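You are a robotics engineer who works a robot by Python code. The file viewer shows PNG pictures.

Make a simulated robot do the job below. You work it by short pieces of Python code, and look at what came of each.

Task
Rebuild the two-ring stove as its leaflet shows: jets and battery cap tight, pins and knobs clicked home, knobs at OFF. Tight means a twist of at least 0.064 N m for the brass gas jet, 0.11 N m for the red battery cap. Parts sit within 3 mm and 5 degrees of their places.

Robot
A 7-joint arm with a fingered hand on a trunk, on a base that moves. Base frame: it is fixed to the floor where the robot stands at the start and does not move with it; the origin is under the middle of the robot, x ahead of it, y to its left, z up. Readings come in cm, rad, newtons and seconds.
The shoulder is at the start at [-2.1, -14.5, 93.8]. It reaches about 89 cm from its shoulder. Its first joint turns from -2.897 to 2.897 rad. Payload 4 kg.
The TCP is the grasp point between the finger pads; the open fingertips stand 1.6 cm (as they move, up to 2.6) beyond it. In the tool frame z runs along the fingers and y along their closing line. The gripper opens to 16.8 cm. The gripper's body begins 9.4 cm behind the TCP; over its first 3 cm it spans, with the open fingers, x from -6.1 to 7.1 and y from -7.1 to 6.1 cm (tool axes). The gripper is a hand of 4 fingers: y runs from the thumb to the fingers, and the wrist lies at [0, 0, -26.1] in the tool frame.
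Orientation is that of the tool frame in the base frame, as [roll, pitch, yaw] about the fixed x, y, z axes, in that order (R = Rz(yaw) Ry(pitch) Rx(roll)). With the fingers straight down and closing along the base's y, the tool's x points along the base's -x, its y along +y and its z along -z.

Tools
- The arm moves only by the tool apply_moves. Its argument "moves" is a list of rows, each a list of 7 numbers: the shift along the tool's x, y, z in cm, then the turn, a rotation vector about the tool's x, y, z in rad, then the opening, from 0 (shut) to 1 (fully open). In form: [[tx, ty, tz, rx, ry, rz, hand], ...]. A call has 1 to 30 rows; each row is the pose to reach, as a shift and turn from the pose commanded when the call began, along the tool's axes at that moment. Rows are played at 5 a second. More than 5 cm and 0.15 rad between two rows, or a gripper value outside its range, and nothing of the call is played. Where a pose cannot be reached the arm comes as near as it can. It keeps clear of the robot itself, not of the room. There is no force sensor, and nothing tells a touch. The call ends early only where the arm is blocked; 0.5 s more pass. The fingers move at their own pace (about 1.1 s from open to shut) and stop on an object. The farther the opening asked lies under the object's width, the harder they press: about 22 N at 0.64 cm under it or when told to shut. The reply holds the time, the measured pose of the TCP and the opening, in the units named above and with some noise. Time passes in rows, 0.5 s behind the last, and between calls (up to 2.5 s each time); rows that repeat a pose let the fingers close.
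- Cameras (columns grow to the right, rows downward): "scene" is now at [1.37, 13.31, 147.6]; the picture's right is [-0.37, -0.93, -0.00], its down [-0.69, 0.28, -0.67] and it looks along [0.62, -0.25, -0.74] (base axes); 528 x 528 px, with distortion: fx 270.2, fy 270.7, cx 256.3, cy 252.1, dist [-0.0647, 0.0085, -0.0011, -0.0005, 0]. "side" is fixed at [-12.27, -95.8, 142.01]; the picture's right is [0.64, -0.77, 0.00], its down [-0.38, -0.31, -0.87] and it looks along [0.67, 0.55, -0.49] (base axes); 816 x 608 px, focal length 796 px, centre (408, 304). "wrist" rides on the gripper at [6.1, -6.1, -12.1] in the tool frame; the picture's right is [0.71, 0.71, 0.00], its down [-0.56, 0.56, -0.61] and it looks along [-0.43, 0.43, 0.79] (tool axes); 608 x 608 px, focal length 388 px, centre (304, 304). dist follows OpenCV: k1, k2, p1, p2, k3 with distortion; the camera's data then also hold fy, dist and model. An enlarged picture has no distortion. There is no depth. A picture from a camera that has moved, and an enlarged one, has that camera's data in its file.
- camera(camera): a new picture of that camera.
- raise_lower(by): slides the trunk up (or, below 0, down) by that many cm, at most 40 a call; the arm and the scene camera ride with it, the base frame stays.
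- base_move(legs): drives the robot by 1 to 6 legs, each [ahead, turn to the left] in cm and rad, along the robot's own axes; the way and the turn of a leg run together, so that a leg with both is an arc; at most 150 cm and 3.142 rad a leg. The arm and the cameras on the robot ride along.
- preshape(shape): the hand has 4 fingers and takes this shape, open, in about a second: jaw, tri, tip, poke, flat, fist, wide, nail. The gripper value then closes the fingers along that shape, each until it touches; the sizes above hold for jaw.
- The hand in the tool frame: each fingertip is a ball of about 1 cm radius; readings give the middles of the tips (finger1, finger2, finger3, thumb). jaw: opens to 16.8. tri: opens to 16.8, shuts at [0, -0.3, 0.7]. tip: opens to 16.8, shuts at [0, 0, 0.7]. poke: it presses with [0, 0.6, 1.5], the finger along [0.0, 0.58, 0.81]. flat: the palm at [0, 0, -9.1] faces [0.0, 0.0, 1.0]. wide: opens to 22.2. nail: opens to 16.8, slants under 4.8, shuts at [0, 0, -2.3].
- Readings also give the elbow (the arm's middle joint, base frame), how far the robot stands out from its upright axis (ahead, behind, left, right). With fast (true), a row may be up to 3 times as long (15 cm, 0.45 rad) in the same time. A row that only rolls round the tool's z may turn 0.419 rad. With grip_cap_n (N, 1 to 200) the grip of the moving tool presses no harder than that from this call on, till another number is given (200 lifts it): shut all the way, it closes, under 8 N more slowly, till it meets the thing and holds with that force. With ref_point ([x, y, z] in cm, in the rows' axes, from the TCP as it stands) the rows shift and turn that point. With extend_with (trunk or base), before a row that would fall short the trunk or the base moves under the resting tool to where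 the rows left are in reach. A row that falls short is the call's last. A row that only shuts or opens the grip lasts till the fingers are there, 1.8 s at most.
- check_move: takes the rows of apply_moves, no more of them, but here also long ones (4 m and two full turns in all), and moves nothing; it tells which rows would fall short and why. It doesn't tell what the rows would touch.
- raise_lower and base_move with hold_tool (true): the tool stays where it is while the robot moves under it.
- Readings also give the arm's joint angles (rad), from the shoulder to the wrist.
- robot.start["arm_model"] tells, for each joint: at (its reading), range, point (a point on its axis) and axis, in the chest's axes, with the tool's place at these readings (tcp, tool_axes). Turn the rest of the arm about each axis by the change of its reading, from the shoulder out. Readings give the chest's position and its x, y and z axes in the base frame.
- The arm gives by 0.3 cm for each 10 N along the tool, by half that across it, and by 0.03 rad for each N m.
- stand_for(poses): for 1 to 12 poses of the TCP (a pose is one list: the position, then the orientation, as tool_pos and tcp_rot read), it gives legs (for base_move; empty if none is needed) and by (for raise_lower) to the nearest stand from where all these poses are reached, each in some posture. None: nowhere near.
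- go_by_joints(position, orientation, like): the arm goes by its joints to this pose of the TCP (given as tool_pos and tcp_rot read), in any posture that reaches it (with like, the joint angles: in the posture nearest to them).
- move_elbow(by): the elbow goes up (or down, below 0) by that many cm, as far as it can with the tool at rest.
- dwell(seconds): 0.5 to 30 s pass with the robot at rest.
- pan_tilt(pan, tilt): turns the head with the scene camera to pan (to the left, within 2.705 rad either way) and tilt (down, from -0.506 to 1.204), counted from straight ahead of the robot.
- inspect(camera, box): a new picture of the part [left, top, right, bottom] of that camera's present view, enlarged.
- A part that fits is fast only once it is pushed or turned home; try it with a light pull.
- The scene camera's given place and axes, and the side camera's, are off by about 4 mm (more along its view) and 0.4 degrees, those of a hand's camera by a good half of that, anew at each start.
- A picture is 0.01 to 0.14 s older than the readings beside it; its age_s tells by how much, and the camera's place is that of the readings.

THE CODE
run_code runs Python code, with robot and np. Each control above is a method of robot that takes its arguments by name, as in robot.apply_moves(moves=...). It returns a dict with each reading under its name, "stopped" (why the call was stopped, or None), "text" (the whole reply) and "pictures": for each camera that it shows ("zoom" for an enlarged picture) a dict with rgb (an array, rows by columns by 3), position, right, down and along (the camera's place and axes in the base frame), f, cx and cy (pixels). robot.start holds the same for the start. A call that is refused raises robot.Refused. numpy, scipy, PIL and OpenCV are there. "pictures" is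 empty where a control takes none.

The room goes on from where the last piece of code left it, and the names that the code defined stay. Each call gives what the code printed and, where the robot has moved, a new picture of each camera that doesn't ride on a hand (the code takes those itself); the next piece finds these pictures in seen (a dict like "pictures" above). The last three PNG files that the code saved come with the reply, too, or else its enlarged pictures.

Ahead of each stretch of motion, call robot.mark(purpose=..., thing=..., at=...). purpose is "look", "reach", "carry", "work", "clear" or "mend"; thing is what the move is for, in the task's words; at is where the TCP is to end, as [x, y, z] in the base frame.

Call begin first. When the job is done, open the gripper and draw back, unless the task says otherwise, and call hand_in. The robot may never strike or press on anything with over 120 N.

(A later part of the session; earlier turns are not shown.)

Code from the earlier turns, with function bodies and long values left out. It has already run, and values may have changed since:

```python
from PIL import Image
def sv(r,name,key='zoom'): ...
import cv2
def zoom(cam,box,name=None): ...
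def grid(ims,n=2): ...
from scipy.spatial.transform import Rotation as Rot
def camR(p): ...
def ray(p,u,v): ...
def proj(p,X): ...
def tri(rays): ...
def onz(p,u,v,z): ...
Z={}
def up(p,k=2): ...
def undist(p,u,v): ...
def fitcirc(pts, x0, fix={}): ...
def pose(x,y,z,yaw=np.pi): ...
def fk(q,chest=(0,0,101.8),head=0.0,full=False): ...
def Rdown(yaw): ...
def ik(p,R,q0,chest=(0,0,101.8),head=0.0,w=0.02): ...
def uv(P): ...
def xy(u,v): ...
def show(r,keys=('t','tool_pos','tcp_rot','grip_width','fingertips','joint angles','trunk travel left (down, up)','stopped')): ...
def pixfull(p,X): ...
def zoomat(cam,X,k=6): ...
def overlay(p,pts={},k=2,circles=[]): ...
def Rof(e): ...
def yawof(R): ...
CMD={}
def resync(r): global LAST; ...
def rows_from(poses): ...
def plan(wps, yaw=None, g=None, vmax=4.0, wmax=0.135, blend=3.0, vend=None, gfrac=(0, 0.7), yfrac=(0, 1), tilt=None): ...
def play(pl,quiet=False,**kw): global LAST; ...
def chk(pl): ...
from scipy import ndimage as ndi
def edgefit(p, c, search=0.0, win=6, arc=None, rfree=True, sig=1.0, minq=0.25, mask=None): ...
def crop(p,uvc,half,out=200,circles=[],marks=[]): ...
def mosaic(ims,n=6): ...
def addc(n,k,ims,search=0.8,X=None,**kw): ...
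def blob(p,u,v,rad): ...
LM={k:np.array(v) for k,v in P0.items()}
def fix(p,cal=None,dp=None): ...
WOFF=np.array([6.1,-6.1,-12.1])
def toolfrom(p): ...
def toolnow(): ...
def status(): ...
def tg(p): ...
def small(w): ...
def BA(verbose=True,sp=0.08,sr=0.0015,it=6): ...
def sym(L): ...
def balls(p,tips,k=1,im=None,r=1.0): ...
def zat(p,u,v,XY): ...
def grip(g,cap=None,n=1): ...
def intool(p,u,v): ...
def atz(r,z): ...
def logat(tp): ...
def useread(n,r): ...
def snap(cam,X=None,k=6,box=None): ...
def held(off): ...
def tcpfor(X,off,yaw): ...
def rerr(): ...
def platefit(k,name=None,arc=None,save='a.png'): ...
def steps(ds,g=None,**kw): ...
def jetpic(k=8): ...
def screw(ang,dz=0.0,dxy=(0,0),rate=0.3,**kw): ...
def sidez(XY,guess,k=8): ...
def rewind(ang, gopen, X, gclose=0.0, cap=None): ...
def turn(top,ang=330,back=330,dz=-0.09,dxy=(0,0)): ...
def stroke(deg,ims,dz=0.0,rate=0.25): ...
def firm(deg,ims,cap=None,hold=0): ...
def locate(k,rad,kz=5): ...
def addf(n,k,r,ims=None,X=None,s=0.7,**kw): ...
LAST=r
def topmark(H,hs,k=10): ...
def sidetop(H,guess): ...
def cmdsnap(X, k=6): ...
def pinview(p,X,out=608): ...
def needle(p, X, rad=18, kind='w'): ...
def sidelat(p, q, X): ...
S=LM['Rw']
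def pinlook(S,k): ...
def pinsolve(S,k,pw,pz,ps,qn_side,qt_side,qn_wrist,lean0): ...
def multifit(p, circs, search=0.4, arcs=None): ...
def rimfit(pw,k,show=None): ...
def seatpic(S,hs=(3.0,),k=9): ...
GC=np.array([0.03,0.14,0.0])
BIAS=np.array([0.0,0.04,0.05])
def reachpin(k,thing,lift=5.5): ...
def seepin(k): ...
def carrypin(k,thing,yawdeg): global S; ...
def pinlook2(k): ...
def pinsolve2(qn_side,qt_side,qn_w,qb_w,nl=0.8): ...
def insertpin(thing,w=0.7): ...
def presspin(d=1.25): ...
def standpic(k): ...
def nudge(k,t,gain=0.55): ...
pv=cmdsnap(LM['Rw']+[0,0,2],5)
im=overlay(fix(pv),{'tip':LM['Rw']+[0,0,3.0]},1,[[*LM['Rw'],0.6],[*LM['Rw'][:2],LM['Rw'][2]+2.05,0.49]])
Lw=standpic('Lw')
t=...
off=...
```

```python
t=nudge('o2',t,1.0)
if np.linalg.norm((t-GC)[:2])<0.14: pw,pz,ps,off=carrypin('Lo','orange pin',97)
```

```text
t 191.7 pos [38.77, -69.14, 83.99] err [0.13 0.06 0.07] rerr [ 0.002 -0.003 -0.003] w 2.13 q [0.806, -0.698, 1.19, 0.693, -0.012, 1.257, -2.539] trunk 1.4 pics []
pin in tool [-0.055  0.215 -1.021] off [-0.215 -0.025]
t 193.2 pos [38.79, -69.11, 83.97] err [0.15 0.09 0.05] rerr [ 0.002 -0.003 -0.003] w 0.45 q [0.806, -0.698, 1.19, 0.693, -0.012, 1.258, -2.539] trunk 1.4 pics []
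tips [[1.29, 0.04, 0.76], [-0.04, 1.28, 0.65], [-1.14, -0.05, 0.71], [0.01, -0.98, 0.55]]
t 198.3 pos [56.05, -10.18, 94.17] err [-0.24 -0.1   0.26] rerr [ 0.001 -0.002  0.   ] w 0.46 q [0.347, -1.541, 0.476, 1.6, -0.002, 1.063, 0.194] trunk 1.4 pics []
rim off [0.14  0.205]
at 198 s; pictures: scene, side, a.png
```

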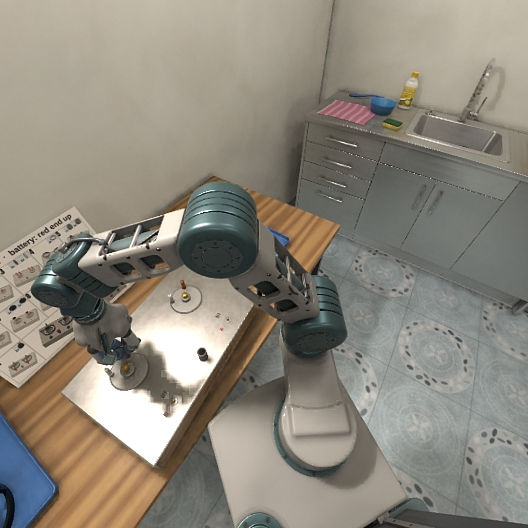

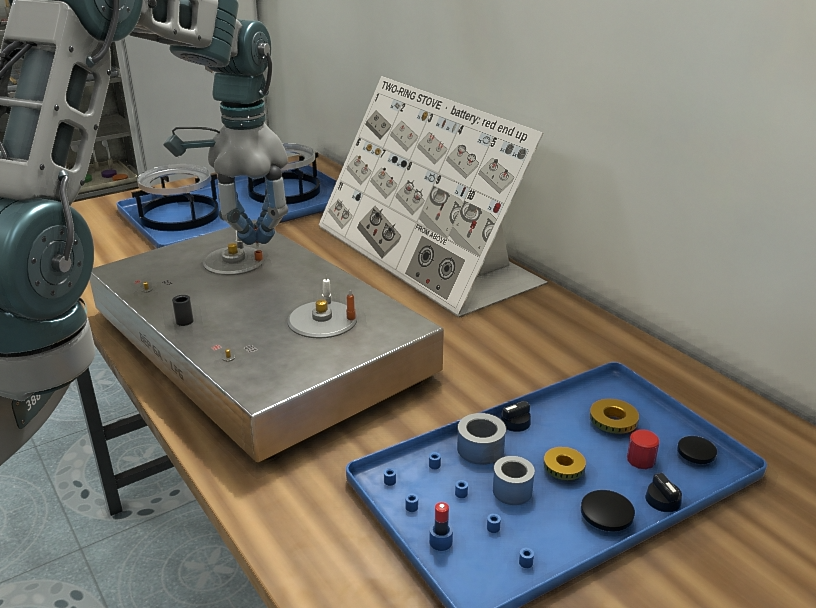

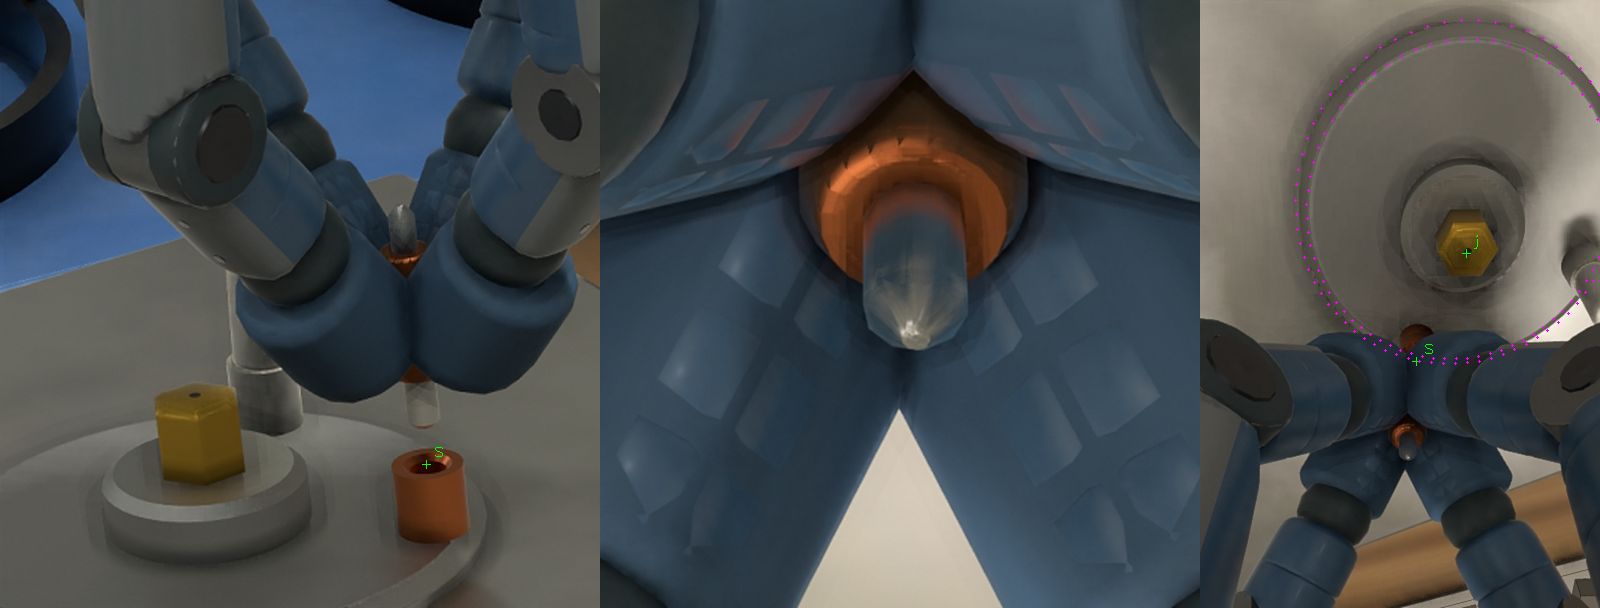

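```python
tip,zn=pinsolve2((401,205),(423.5,428),(315.5,335),(313.5,214),nl=0.85)
d=-(tip+0.6*(off+BIAS[:2])); h=zn-4.05; off0=off.copy()
robot.mark(purpose='work',thing='orange pin',at=[56.4,-10.0,92.3])
r=steps([[d[0],d[1],-(h-0.3)*0.5],[d[0],d[1],-(h-0.3)]])
pw,pz,ps,off=pinlook2('Lo'); tip=tip+d+off0-off; print('tip now',tip)
Image.fromarray(crop(ps,proj(fix(ps),S+[0,0,0.3]),70,400,marks=[proj(fix(ps),S),proj(fix(ps),S+[0,0,0.8])])).save('a.png')
```

```text
needle [-0.214 -0.28 ] lean [0.003 0.005] tip [-0.2   -0.262] needle height 4.8702657920658226 arm err [-0.14  -0.205] tip if arm err=bias [-0.06  -0.017]
t 199.1 pos [56.29, -10.0, 93.49] err [-0.12 -0.03  0.1 ] rerr [ 0.002 -0.001  0.004] w 0.45 q [0.342, -1.538, 0.49, 1.6, -0.002, 1.049, 0.195] trunk 1.4 pics []
rim off [0.07 0.1 ]
tip now [-0.014 -0.042]
at 199 s; pictures: scene, side, a.png
```

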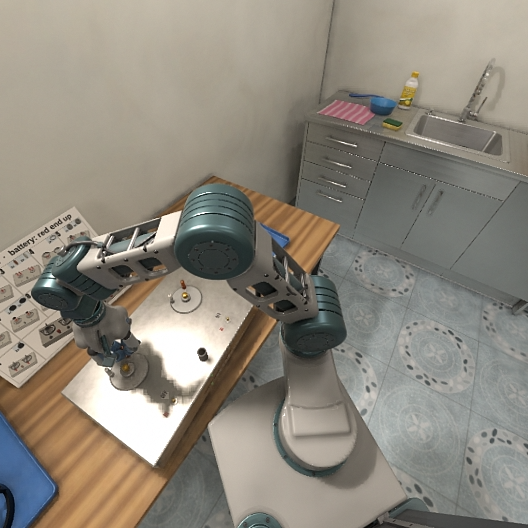

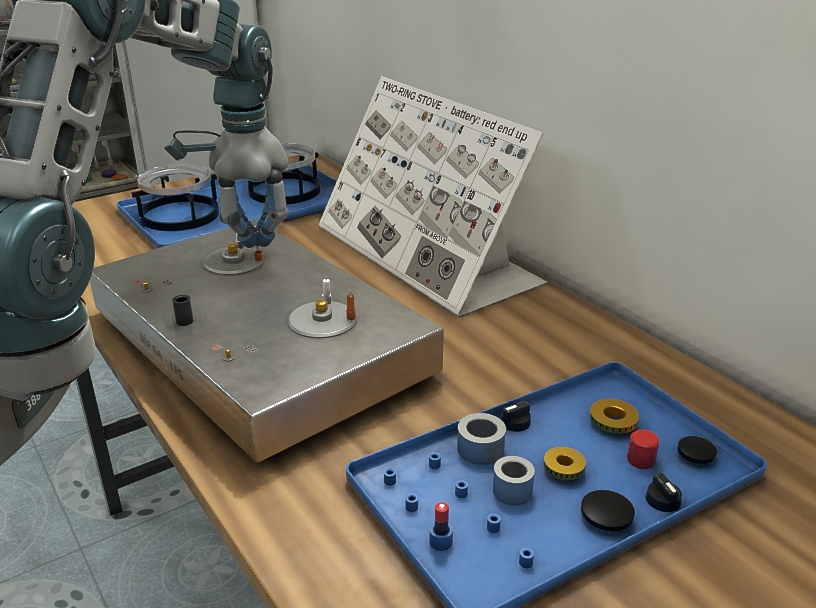

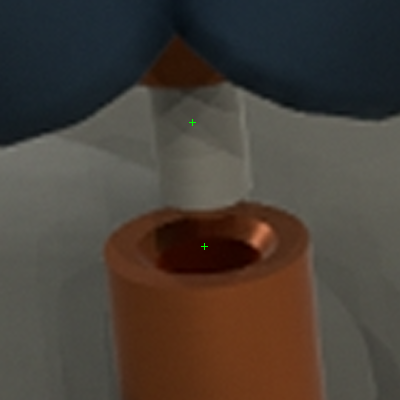

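```python
r=steps([[0,0.01,-0.2],[0,0.01,-0.45],[0,0.01,-0.7]])
if rerr()[2]<0.33: presspin(1.3)
else: Image.fromarray(seatpic(S,(3.0,3.55))).save('a.png')
```

```text
t 200.2 pos [56.32, -9.9, 92.8] err [-0.09  0.06  0.11] rerr [ 0.002 -0.001  0.004] w 0.41 q [0.353, -1.55, 0.504, 1.592, -0.002, 1.044, 0.197] trunk 1.4 pics []
t 201.4 pos [56.41, -9.83, 92.13] err [0.   0.13 0.74] rerr [ 0.002 -0.006  0.003] w 0.53 q [0.354, -1.552, 0.518, 1.599, -0.002, 1.019, 0.197] trunk 1.4 pics []
t 202.9 pos [56.43, -10.0, 92.45] err [ 0.02 -0.04 -0.14] rerr [ 0.002 -0.     0.003] w 0.33 q [0.349, -1.546, 0.508, 1.599, -0.002, 1.035, 0.197] trunk 1.4 pics []
at 203 s; pictures: scene, side, a.png
```

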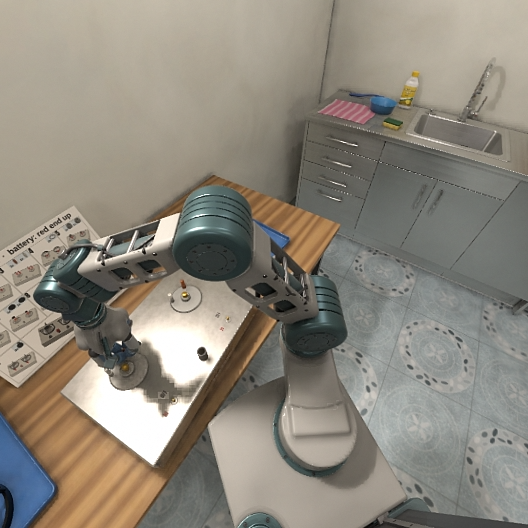

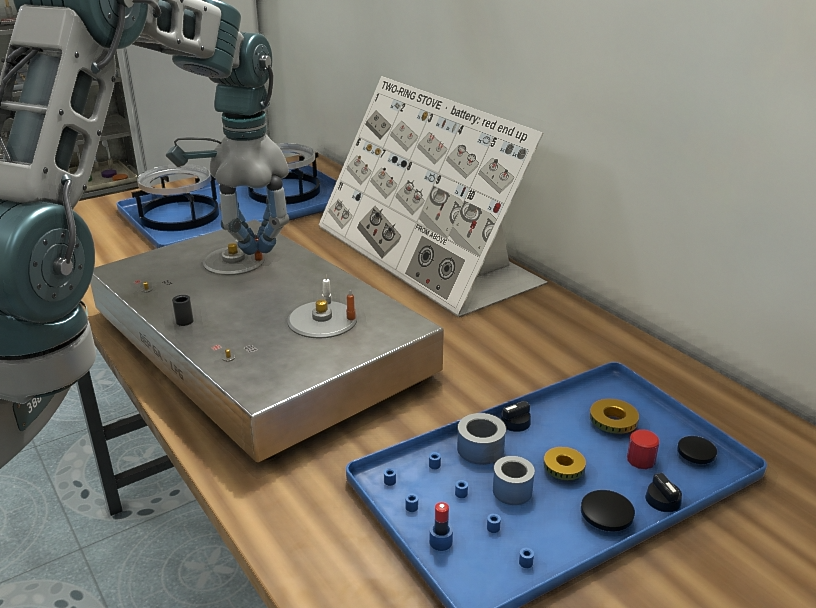

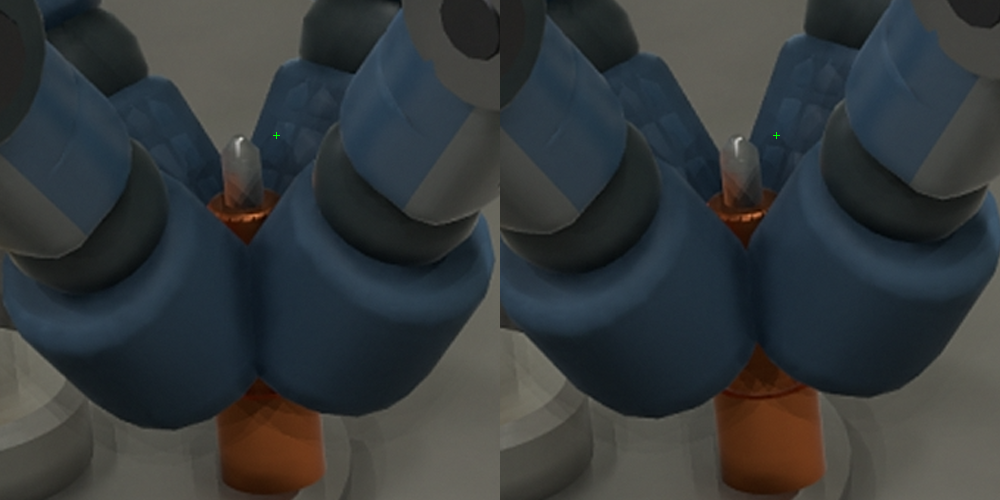

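```python
B=fix({**Z['sc_body'],'cam':'scene','stand':0})
leg=onz(B,646/2,507/2,0); print('leg',leg,uv(leg)); zr=zat(B,664/2,472/2,leg[:2]); print('rung z',zr,zat(B,698/2,448/2,leg[:2]))
for q in [(603,363),(250,393),(412,378),(5,423)]: X=onz(B,q[0]/2,q[1]/2,zr+2); print(q,X,uv(X))
for n in ('sc_T1','sc_T2','sd_T1','sd_T2'): Z[n]['stand']=0
A=fix(Z['sc_T1']);Bp=fix(Z['sd_T1'])
c1=fitcirc([(A,u/2,v/2) for u,v in [(183,470),(555,230),(725,365),(380,598)]]+[(Bp,u,v) for u,v in [(145,207),(425,101),(626,165),(350,265)]],[70,30,88,7]); print('rim',c1)
print('hole',fitcirc([(A,u/2,v/2) for u,v in [(287,478),(540,311),(655,400),(410,563)]]+[(Bp,u,v) for u,v in [(226,228),(420,159),(556,200)]],[70,30,87,4.7]))
print('ring top outer',fitcirc([(A,u/2,v/2) for u,v in [(440,781),(620,379),(262,640)]]+[(Bp,u,v) for u,v in [(400,491),(676,368),(510,297)]],[70,30,82,7.5]))
print('ring top inner',fitcirc([(A,u/2,v/2) for u,v in [(450,765),(610,394),(283,630)]]+[(Bp,u,v) for u,v in [(400,483),(658,370),(510,306)]],[70,30,82,7.1]))
c=c1[0]; dn=(Bp['position']-c[:3])[:2]; dn/=np.linalg.norm(dn); print('wall bottom',zat(Bp,390,297,c[:2]+dn*6.83))
for a,b in [((411,685),(111,287)),((804,412),(507,315))]: print(tri([ray(A,a[0]/2,a[1]/2),ray(Bp,*b)]))
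A2=fix(Z['sc_T2']);B2=fix(Z['sd_T2'])
c2=fitcirc([(A2,u/2,v/2) for u,v in [(238,445),(534,281),(692,375),(399,543)]]+[(B2,u,v) for u,v in [(157,195),(404,106),(612,175),(364,252)]],[92,24,88,7]); print(c2)
for a,b in [((1494-1056,616),(950-816,276)),((1814-1056,422),(1341-816,302))]: print(tri([ray(A2,a[0]/2,a[1]/2),ray(B2,*b)]))
print(uv(c1[0]),uv(c2[0]))
pl_=zoom('scene',[0,225,130,385]); 
L0=robot.start['pictures']['scene']
ims=[zoom('side',b)['rgb'] for b in [[440,135,500,185],[350,205,410,265],[400,232,470,302],[470,150,530,200]]]
Image.fromarray(grid([cv2.resize(i,(612,456)) for i in ims])).save('a.png')
```

```text
leg [ 15.373 -83.865   0.   ] [ 37.76  -76.446]
rung z 11.759541281891131 23.106186950094568
(603, 363) [ 37.852 -87.073  13.76 ] [ 60.258 -73.372]
(250, 393) [ 57.658 -21.72   13.76 ] [61.402 -5.093]
(412, 378) [ 48.92  -51.403  13.76 ] [ 61.13  -36.035]
(5, 423) [69.057 21.973 13.76 ] [60.396 40.051]
rim (array([70.539, 30.348, 88.736,  6.811]), array([-0. ,  0.1, -0.1, -0.1,  0. ,  0. , -0. ,  0.1]))
hole (array([70.523, 30.365, 87.668,  4.684]), array([-0.2,  0. , -0.3, -0.3,  0.3, -0.2,  0.2]))
ring top outer (array([70.502, 30.312, 82.141,  7.518]), array([-0.3, -0. ,  0.1,  0.4, -0.1,  0.3]))
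ring top inner (array([70.63 , 30.411, 82.041,  6.927]), array([ 0.5, -0.2, -0.1, -0.6,  0.3, -0.3]))
wall bottom 87.72502051347467
(array([62.347, 32.475, 87.311]), [np.float64(0.040045562335277), np.float64(0.04004556233527993)])
(array([68.328, 22.103, 87.327]), [np.float64(0.018223101099877057), np.float64(0.018223101099881126)])
(array([92.489, 24.262, 88.726,  6.804]), array([ 0.1, -0.3,  0.1, -0. ,  0.3, -1. ,  0.4, -1.1]))
(array([84.23 , 26.319, 87.34 ]), [np.float64(0.05383771877241628), np.float64(0.05383771877242694)])
(array([90.253, 16.02 , 87.319]), [np.float64(0.01420462967574493), np.float64(0.014204629675759336)])
[59.526 48.511] [82.304 48.671]
at 203 s; pictures: a.png
```

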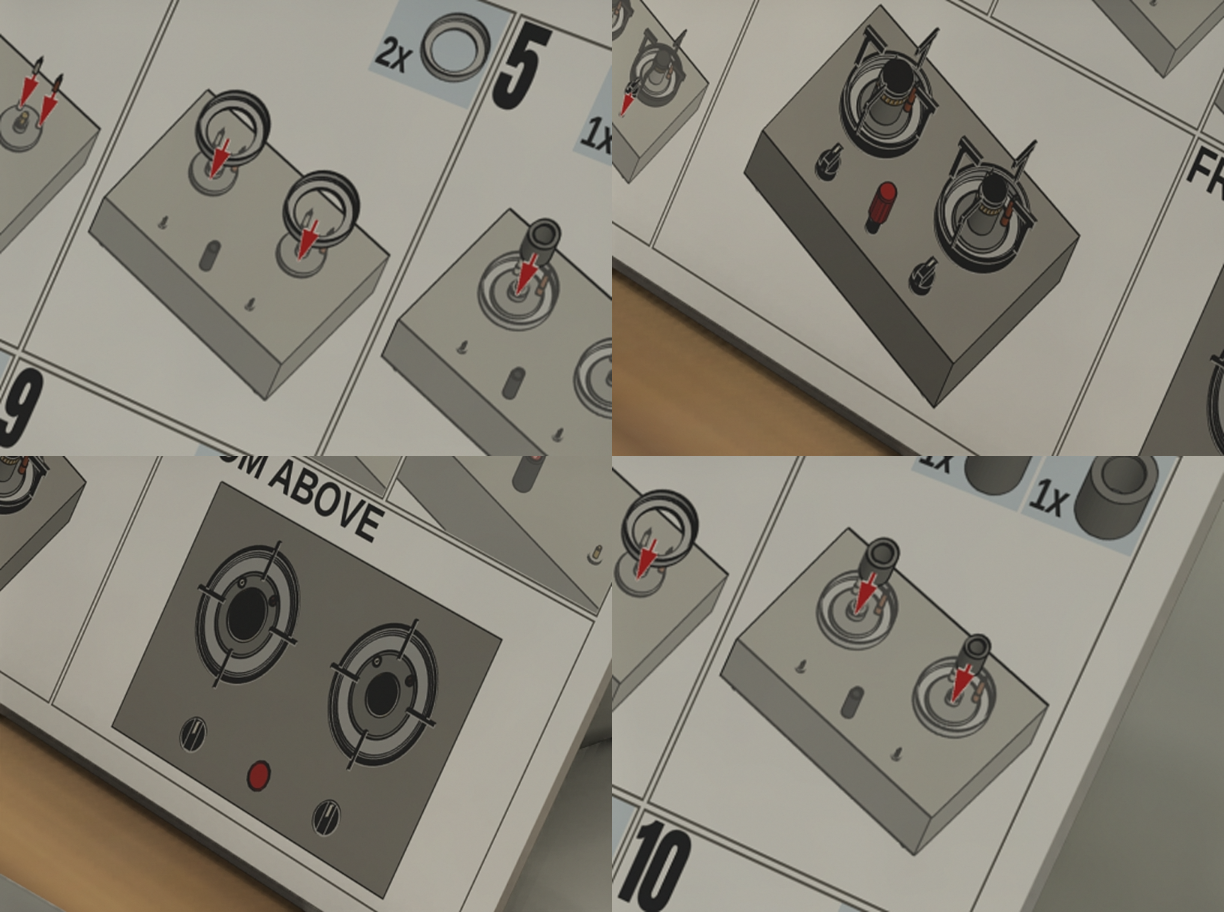

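```python
p=zoom('scene',[340,400,528,528]); Z['col']=p
g=(255*(up(p,1.5)/255.)**0.55).astype(np.uint8)
w=cv2.resize(Z['w0']['rgb'],(792,792))
Image.fromarray(np.hstack([g,w])).save('a.png')
print(LAST['stands out'],LAST['chest position'])
```

```text
[42.9, 25.5, 39.8, 26.7] [6.75, -3.12, 108.87]
at 203 s; pictures: a.png
```

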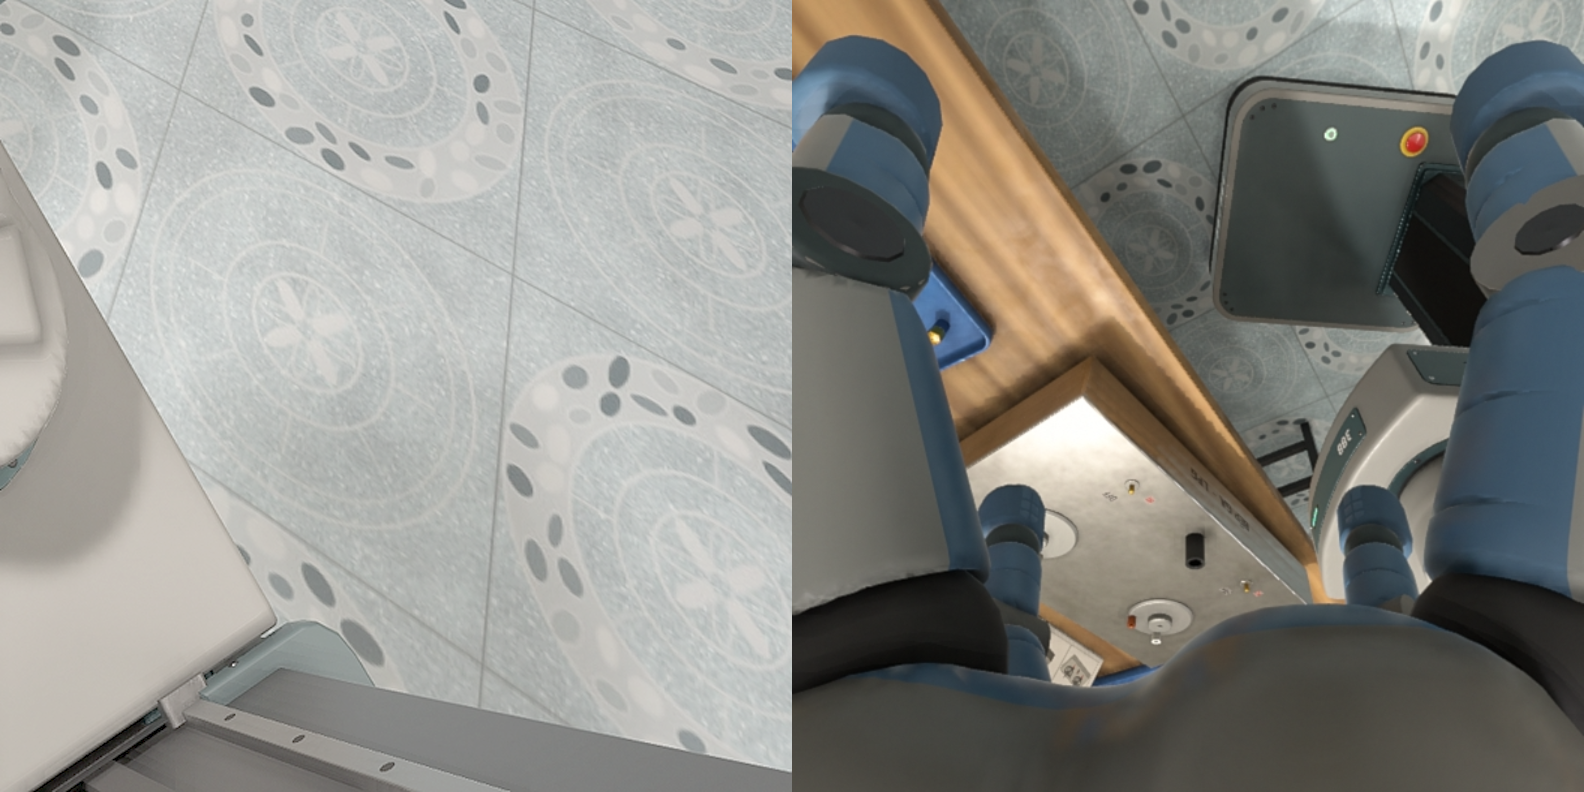

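```python
robot.mark(purpose='clear',thing='orange pin',at=[56.4,-10,99])
r=play(([(CMD['p'],CMD['R'],0.135)],CMD['yaw']),quiet=True,grip_cap_n=12)
T=np.r_[xy(53,24),100.0]
robot.mark(purpose='reach',thing='drip bowl',at=list(np.round(T,1)))
r=play(plan([CMD['p']+[0,0,7.4],T],yaw=np.radians(120.3),g=0.95,blend=4,gfrac=(0.25,1),yfrac=(0.15,1)))
im=np.hstack([standpic(k) for k in('Lw','Lo','Rw','Ro')]); Image.fromarray(im).save('a.png')
r=robot.base_move(legs=[[0,1.558],[30.0,0.611]],hold_tool=True); print(r['text']); LAST=r
print(uv(r['chest position']))
```

```text
t 206.4 pos [57.57, 8.77, 100.01] err [0.02 0.21 0.01] rerr [-0.004 -0.003  0.   ] w 15.48 q [-0.101, -1.456, 0.532, 1.288, 0.019, 1.321, 0.134] trunk 1.4 pics []
t: 224.3
tool_pos: [57.94, 9.44, 100.01]
tcp_rot: [-3.139, -0.004, 2.105]
grip_width: 15.96
shape: jaw
fingertips: [[8.92, 0.0, 0.75], [-0.05, 8.87, 0.68], [-9.0, 0.03, 0.69], [-0.03, -8.94, 0.69]]
joint angles: [2.091, -0.981, -0.302, 2.323, -0.007, 1.124, -0.496]
elbow: [30.65, 8.43, 135.41]
trunk travel left (down, up): [-57.6, 1.4]
robot x, y, heading: [22.7, 16.27, 1.142]
stands out: [25.7, 26.0, 26.7, 43.7]
chest position: [22.97, 16.63, 109.17]
chest axes: [[0.4149, 0.9099, -0.0001], [-0.9099, 0.4149, 0.0002], [0.0002, 0.0, 1.0]]
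head pan, tilt: [-0.384, 0.838]
cut short: leg 2
[17.535 22.286]
at 224 s; pictures: scene, side, a.png
```

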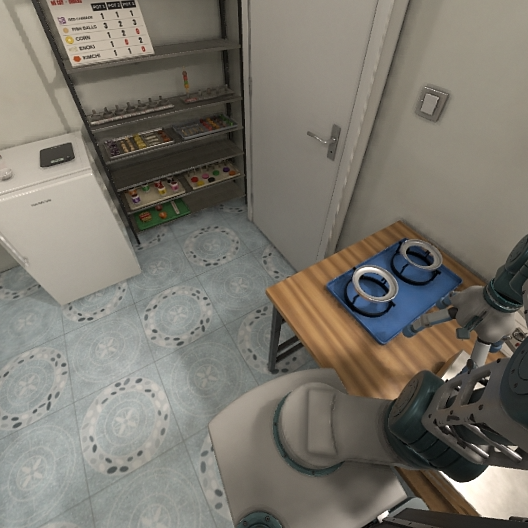

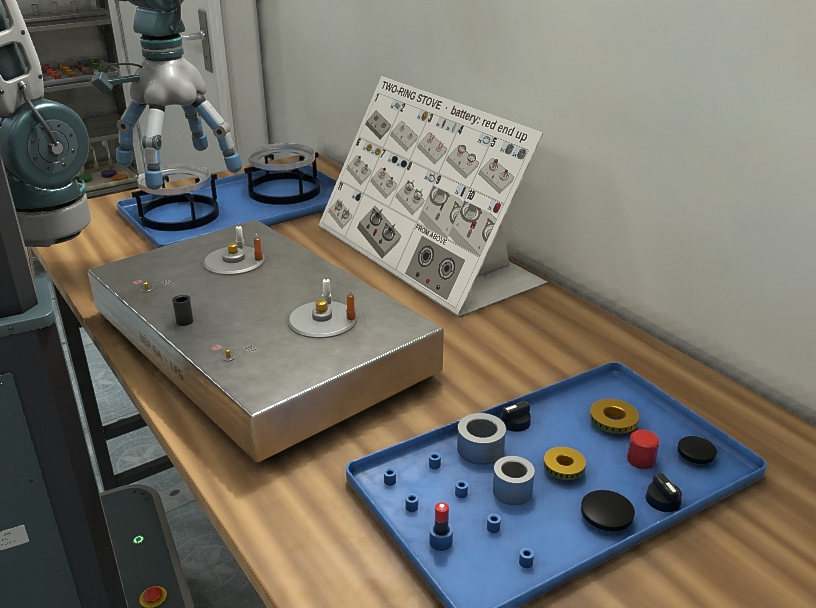

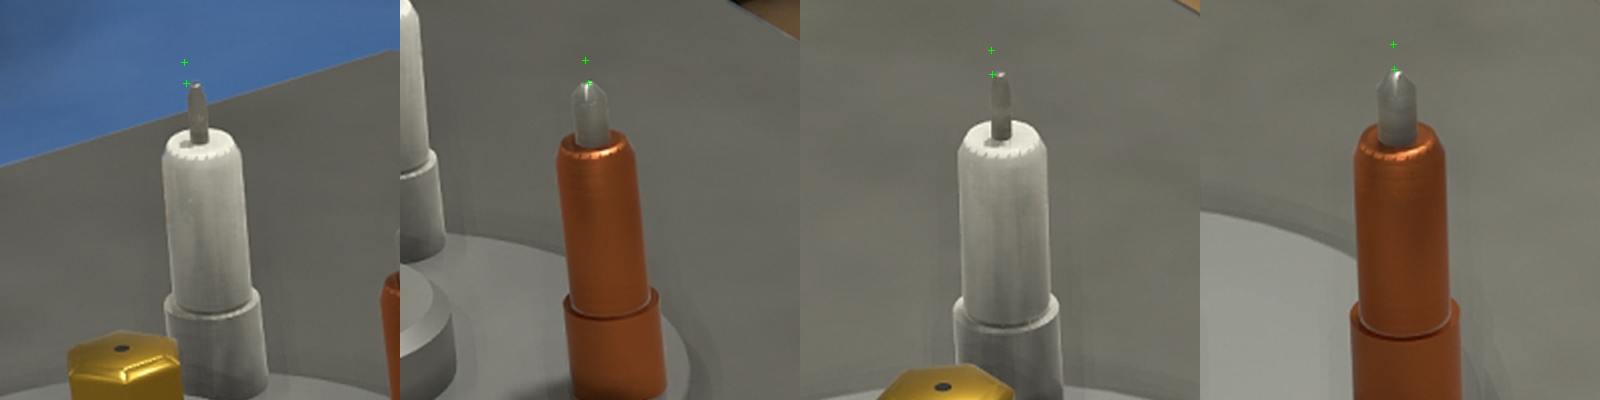

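```python
def getcmd(n=14):
    rng=np.random.default_rng(0); tips=np.array(LAST['fingertips']); A=[];Bq=[]
    for i in range(n):
        d=rng.uniform(-0.5,0.5,3); a=rng.uniform(-0.05,0.05,3)*(i%2)
        r=robot.check_move(moves=[[*map(float,d),*map(float,a),CMD['g']]]); F=np.array(r['fingertips at the last pose, as now bent (base frame)'])
        A.append(d+tips@Rot.from_rotvec(a).as_matrix().T); Bq.append(F)
    A=np.vstack(A);Bq=np.vstack(Bq); ca,cb=A.mean(0),Bq.mean(0); R=Rot.align_vectors(Bq-cb,A-ca)[0].as_matrix(); p=cb-R@ca
    print('cmd',p,'vs mine',CMD['p'],'drot',Rot.from_matrix(R@CMD['R'].T).as_rotvec().round(4),'fit',np.abs(A@R.T+p-Bq).max()); return p,R
def sync():
    p,R=getcmd(); CMD['p']=p; CMD['R']=R; y=yawof(R); CMD['yaw']+=(y-CMD['yaw']+np.pi)%(2*np.pi)-np.pi
sync()
robot.mark(purpose='look',thing='drip bowl',at=list(np.round(CMD['p'],1)))
r=robot.pan_tilt(pan=-1.4,tilt=0.9); LAST={**LAST,**r}
LM['bowl1']=c1[0][:3]; LM['bowl2']=c2[0][:3]
y=np.radians(120.3)
for X in ([*LM['bowl2'][:2],89.0],[*LM['bowl2'][:2],96.0],[*LM['Rh'][:2],98.0]):
    print(robot.check_move(moves=rows_from([(np.array(X),Rdown(y),0.95)]))['text'].split('\n')[0])
```

```text
cmd [58.028  9.451 99.94 ] vs mine [ 57.547   8.562 100.   ] drot [0.004 0.006 0.006] fit 0.09248068651826813
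every row is in reach
every row is in reach
every row is in reach
at 226 s; pictures: scene, side
```

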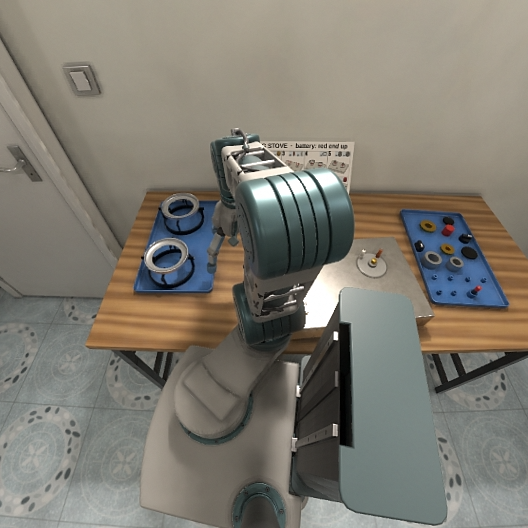

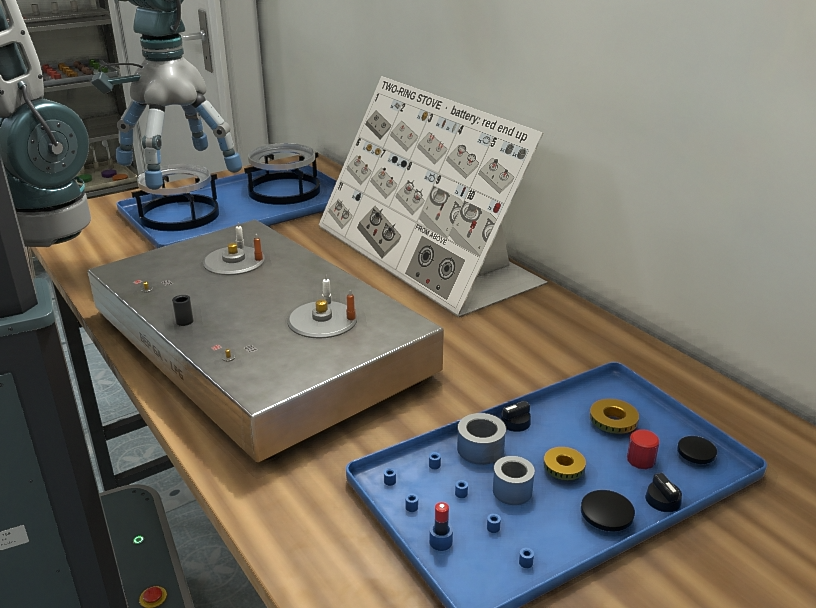

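```python
for k in ('bowl1','bowl2'):
    p=snap('scene',LM[k],5); print(k,multifit(p,[[*LM[k],6.81],[*LM[k][:2],87.66,4.68]],search=0.8))
p=snap('scene',LM['Rp'],6); print('R plate',multifit(p,[[*LM['Rp'],4.25]],search=0.8))
X=LM['bowl1']; y=np.radians(120.3)
robot.mark(purpose='reach',thing='drip bowl',at=[70.5,30.3,91.3])
r=play(plan([[X[0],X[1],98],[X[0],X[1],91.3]],yaw=y,g=0.95,blend=5))
def wfull():
    p=snap('wrist',box=[0,0,608,608]); p['tp']=CMD['p'].copy(); p['position']=p['tp']+p['tR']@WOFF; return p
def seecirc(cs,search=0.6,arcs=None,box=None,k=1.3):
    p=wfull() if box is None else snap('wrist',box=box)
    p['tp']=CMD['p'].copy(); p['position']=p['tp']+p['tR']@WOFF
    off=multifit(p,cs,search=search,arcs=arcs); im=overlay(fix(p),{},k,[[c[0]+off[0],c[1]+off[1],c[2],c[3]] for c in cs]); return off,im,p
off,im,p=seecirc([[*X,6.81],[*X[:2],87.66,4.68]]); print('off',off); Image.fromarray(im).save('a.png')
```

```text
bowl1 [0.125 0.065]
bowl2 [0.11 0.04]
R plate [0.105 0.18 ]
t 228.4 pos [70.61, 30.17, 91.42] err [ 0.07 -0.18  0.12] rerr [-0.001 -0.006  0.003] w 15.96 q [1.595, -0.929, 0.25, 2.044, 0.003, 0.845, -0.061] trunk 1.4 pics []
off [-0.06  0.19]
at 228 s; pictures: scene, side, a.png
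```

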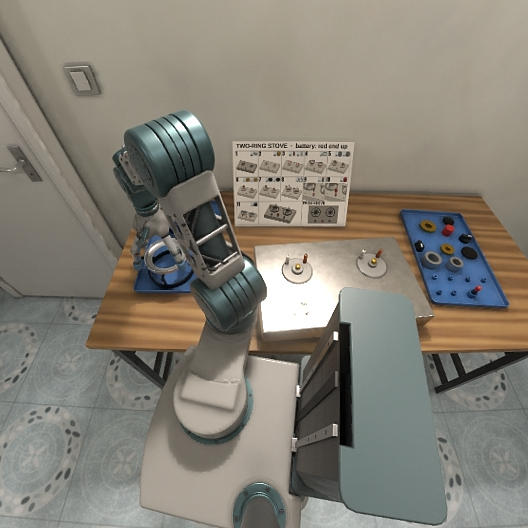

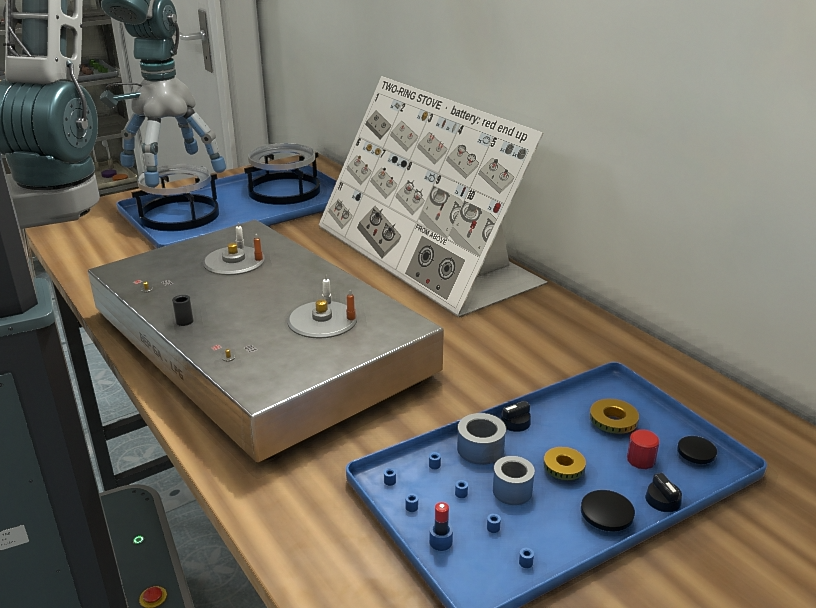

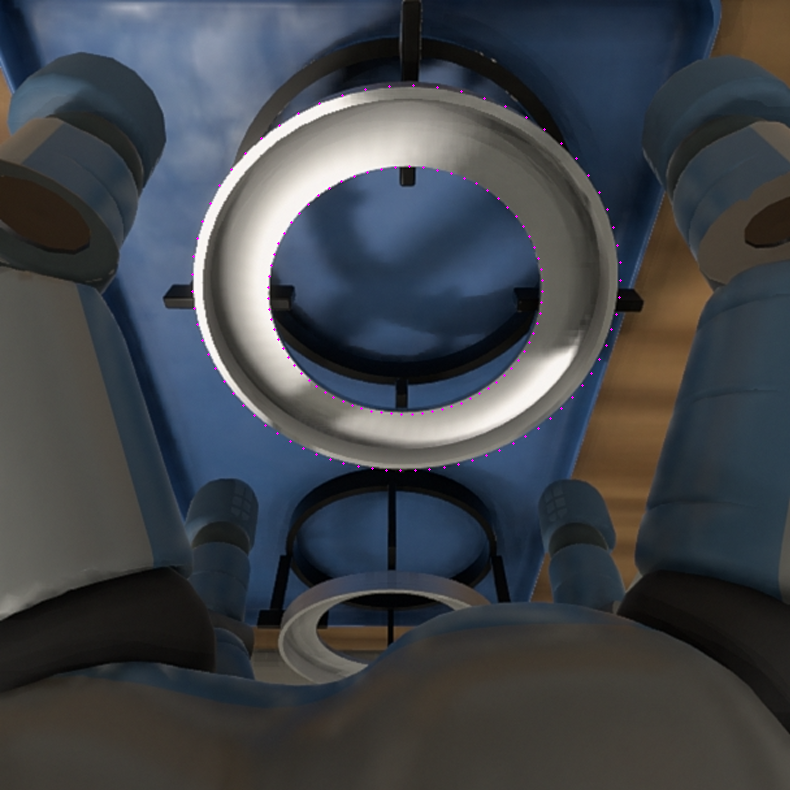

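```python
def fit3(p,circs,search=0.4,arcs=None,zs=np.arange(-0.4,0.41,0.05)):
    pf=fix(p); im=ndi.gaussian_filter(p['rgb'].astype(float),(0.8,0.8,0)); gx=np.stack([ndi.sobel(im[...,k],1) for k in range(3)],-1); gy=np.stack([ndi.sobel(im[...,k],0) for k in range(3)],-1)
    P=[];N=[]
    for i,c in enumerate(circs):
        a=arcs[i] if arcs and arcs[i] is not None else (0,2*np.pi); th=np.linspace(a[0],a[1],int(40+15*c[3]))
        X=np.c_[c[0]+c[3]*np.cos(th),c[1]+c[3]*np.sin(th),c[2]+0*th]; X2=np.c_[c[0]+c[3]*np.cos(th+1e-3),c[1]+c[3]*np.sin(th+1e-3),c[2]+0*th]
        t=proj(pf,X2)-proj(pf,X); t/=np.linalg.norm(t,axis=1)[:,None]; P.append(X);N.append(np.c_[t[:,1],-t[:,0]])
    P=np.vstack(P);N=np.vstack(N); c0=multifit(p,circs,search,arcs); v0=P.mean(0)-pf['position']; v0=v0/v0[2]; g=np.arange(-0.08,0.081,0.02)
    D=np.array([np.r_[c0,0]+v0*z+[a,b,0] for z in zs for a in g for b in g]); q=proj(pf,P[None]+D[:,None]); co=[q[...,1]-0.5,q[...,0]-0.5]
    v=np.sqrt(sum((ndi.map_coordinates(gx[...,k],co,order=1)*N[:,0]+ndi.map_coordinates(gy[...,k],co,order=1)*N[:,1])**2 for k in range(3)))
    return D[np.sqrt(v).mean(1).argmax()]
def bowlc(X): return [[*X,6.81],[X[0],X[1],X[2]-1.07,4.68]]
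o3=fit3(p,bowlc(X)); print(o3)
T=X+[0,0,0.25]+o3*[0.6,0.6,0.7]; print(T)
robot.mark(purpose='reach',thing='drip bowl',at=list(np.round(T,1)))
r=play(plan([T],g=0.88,vmax=1.0,gfrac=(0.3,1)))
p=wfull(); o3=fit3(p,bowlc(X)); print('bowl in tool',CMD['R'].T@(X+o3-CMD['p']))
r=grip(0.7,8)
p=wfull(); o3=fit3(p,bowlc(X)); OFF=p['tR'].T@(X+o3-CMD['p']); print('bowl in tool',OFF)
Image.fromarray(np.hstack([overlay(fix(p),{},1,bowlc(X+o3)),snap('side',X,6)['rgb']])).save('a.png')
```

```text
[-0.04   0.171 -0.15 ]
[70.515 30.45  88.881]
t 229.7 pos [70.47, 30.38, 89.15] err [-0.04 -0.07  0.27] rerr [-0.001 -0.006  0.005] w 14.56 q [1.59, -0.929, 0.3, 2.072, 0.003, 0.764, -0.056] trunk 1.4 pics []
bowl in tool [-0.057 -0.044  0.295]
t 230.8 pos [70.47, 30.36, 89.13] err [-0.04 -0.09  0.25] rerr [ 0.003 -0.006  0.003] w 13.57 q [1.59, -0.929, 0.3, 2.073, 0.003, 0.764, -0.056] trunk 1.4 pics []
tips [[7.39, 0.0, 0.79], [-0.04, 7.51, 0.72], [-7.68, -0.02, 0.76], [0.05, -7.48, 0.71]]
bowl in tool [-0.129 -0.002  0.295]
at 231 s; pictures: scene, side, a.png
```

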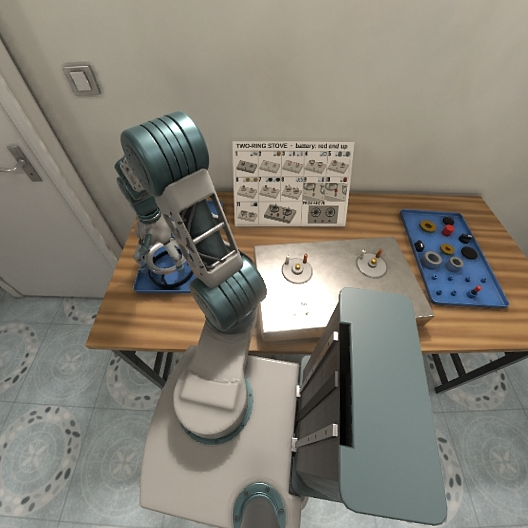

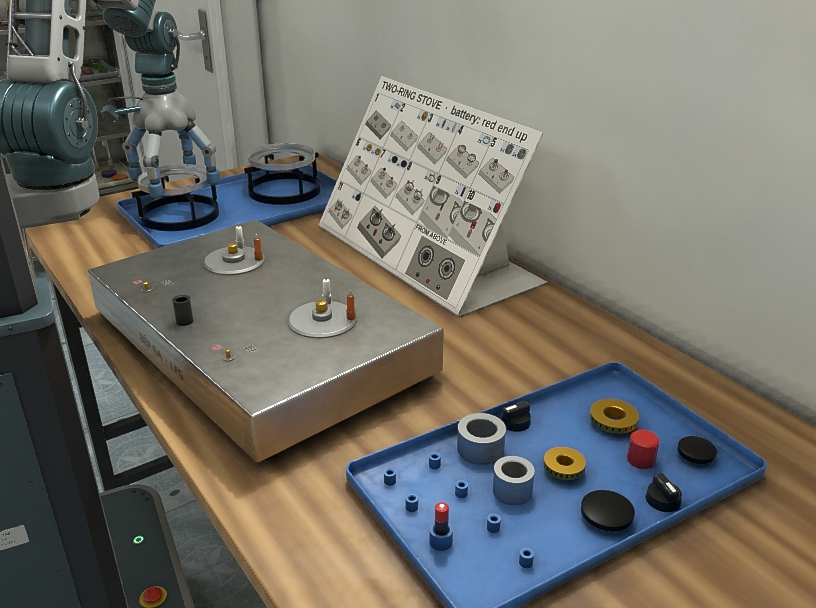

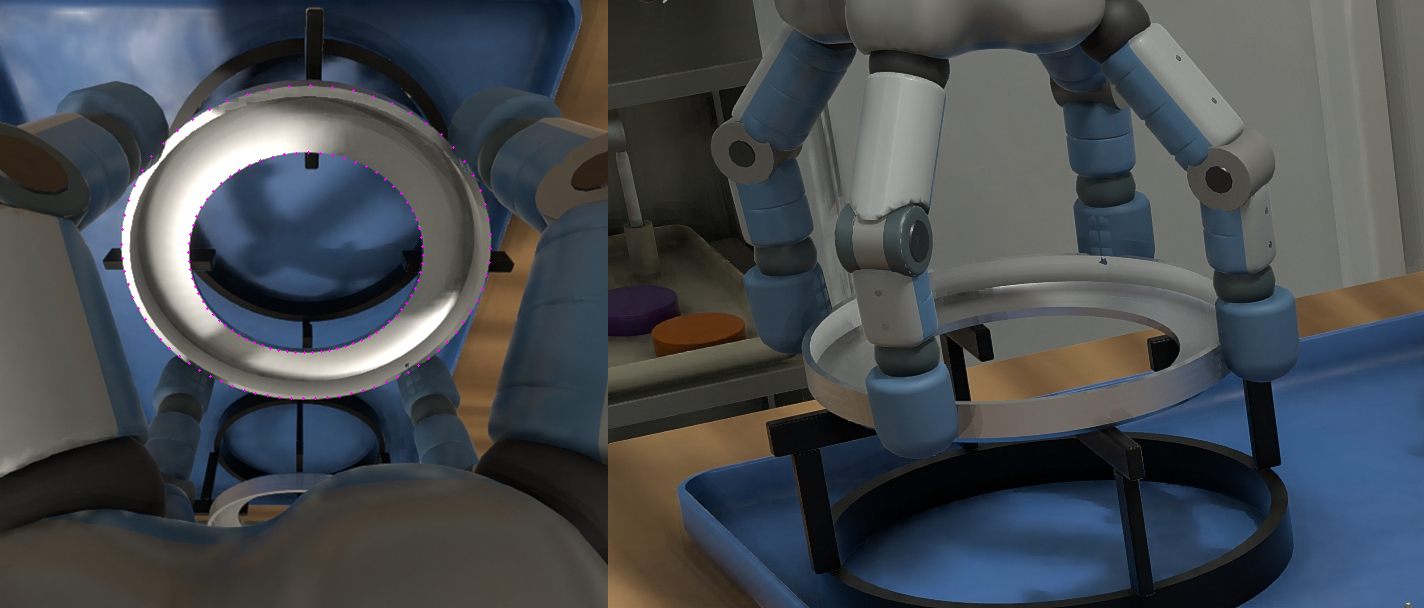

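```python
def platec(k): C=LM[k+'p']; return [[*C,4.25],[C[0],C[1],C[2]-0.3,4.6]]
def overburner(k,thing,z,y,zc=98.5,yfrac=(0.1,0.9)):
    C=LM[k+'h']; T=tcpfor([C[0],C[1],0],OFF*[1,1,0],y); T[2]=z
    robot.mark(purpose='carry',thing=thing,at=list(np.round(T,1)))
    return play(plan([[CMD['p'][0],CMD['p'][1],zc],[T[0],T[1],zc+0.5],T],yaw=y,blend=4,yfrac=yfrac))
def bowllook(k):
    p=wfull(); Xb=CMD['p']+p['tR']@OFF; o3=fit3(p,bowlc(Xb)); Xb=Xb+o3
    pz=snap('wrist',box=[170,90,450,370]); pz['tp']=CMD['p'].copy(); pz['position']=pz['tp']+pz['tR']@WOFF
    Hh=LM[k+'h']; cs=platec(k)+[[Hh[0],Hh[1],Hh[2]-0.25,1.3 if k=='R' else 1.75]]; off=multifit(pz,cs,search=0.5); e=Xb[:2]-LM[k+'p'][:2]-off
    print('bowl slip',o3,'arm err',-off,'bowl - plate',e)
    ps=snap('side',Hh+[0,0,2],5)
    Image.fromarray(np.hstack([overlay(fix(pz),{'j':Hh+np.r_[off,1.34]},1,bowlc(Xb)+[[c[0]+off[0],c[1]+off[1],c[2],c[3]] for c in cs]),overlay(fix(ps),{},1,bowlc(Xb-np.r_[off,0]))])).save('a.png'); return e,off
r=overburner('R','drip bowl',94.8,np.radians(120.3))
e,off=bowllook('R')
```

```text
t 235.5 pos [50.47, -29.41, 94.98] err [ 0.19 -0.02  0.18] rerr [-0.    -0.005 -0.001] w 13.65 q [2.262, 0.0, 0.407, 1.674, -0.005, 1.058, -1.642] trunk 1.4 pics []
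bowl slip [ 0.039 -0.023 -0.05 ] arm err [ 0.205 -0.01 ] bowl - plate [ 0.245 -0.034]
at 235 s; pictures: scene, side, a.png
```

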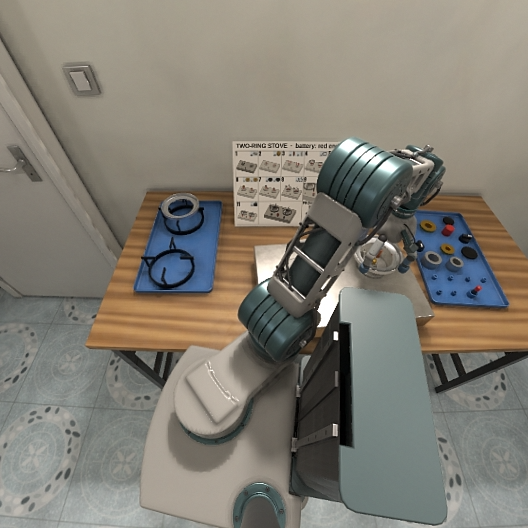

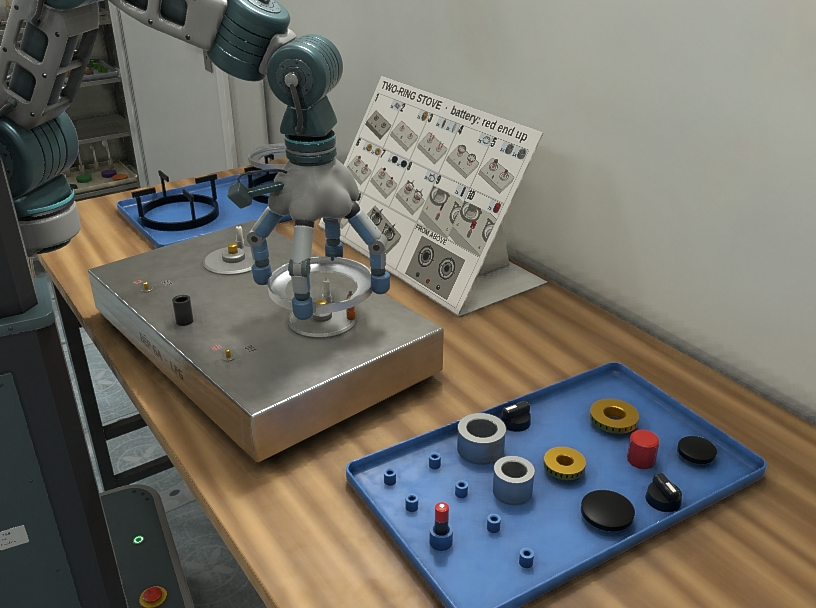

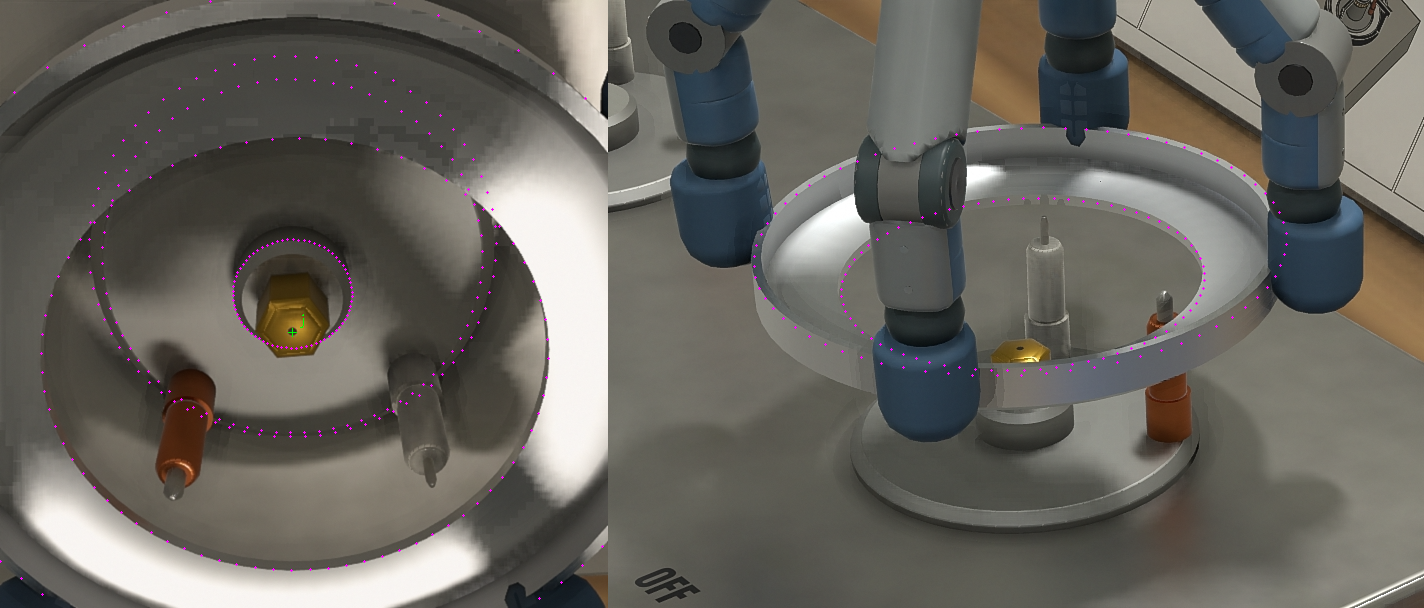

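```python
robot.mark(purpose='carry',thing='drip bowl',at=[50.3,-29.4,90.3])
r=play(plan([CMD['p']+[-0.09,0.02,-3.85]],vmax=1.1))
e,off=bowllook('R')
```

```text
t 237.2 pos [50.42, -29.51, 91.12] err [ 0.23 -0.14  0.17] rerr [-0.003 -0.006 -0.001] w 13.72 q [2.258, 0.007, 0.471, 1.723, -0.003, 0.944, -1.648] trunk 1.4 pics []
bowl slip [ 0.029 -0.023 -0.05 ] arm err [ 0.215 -0.11 ] bowl - plate [ 0.155 -0.115]
at 237 s; pictures: scene, side, a.png
```

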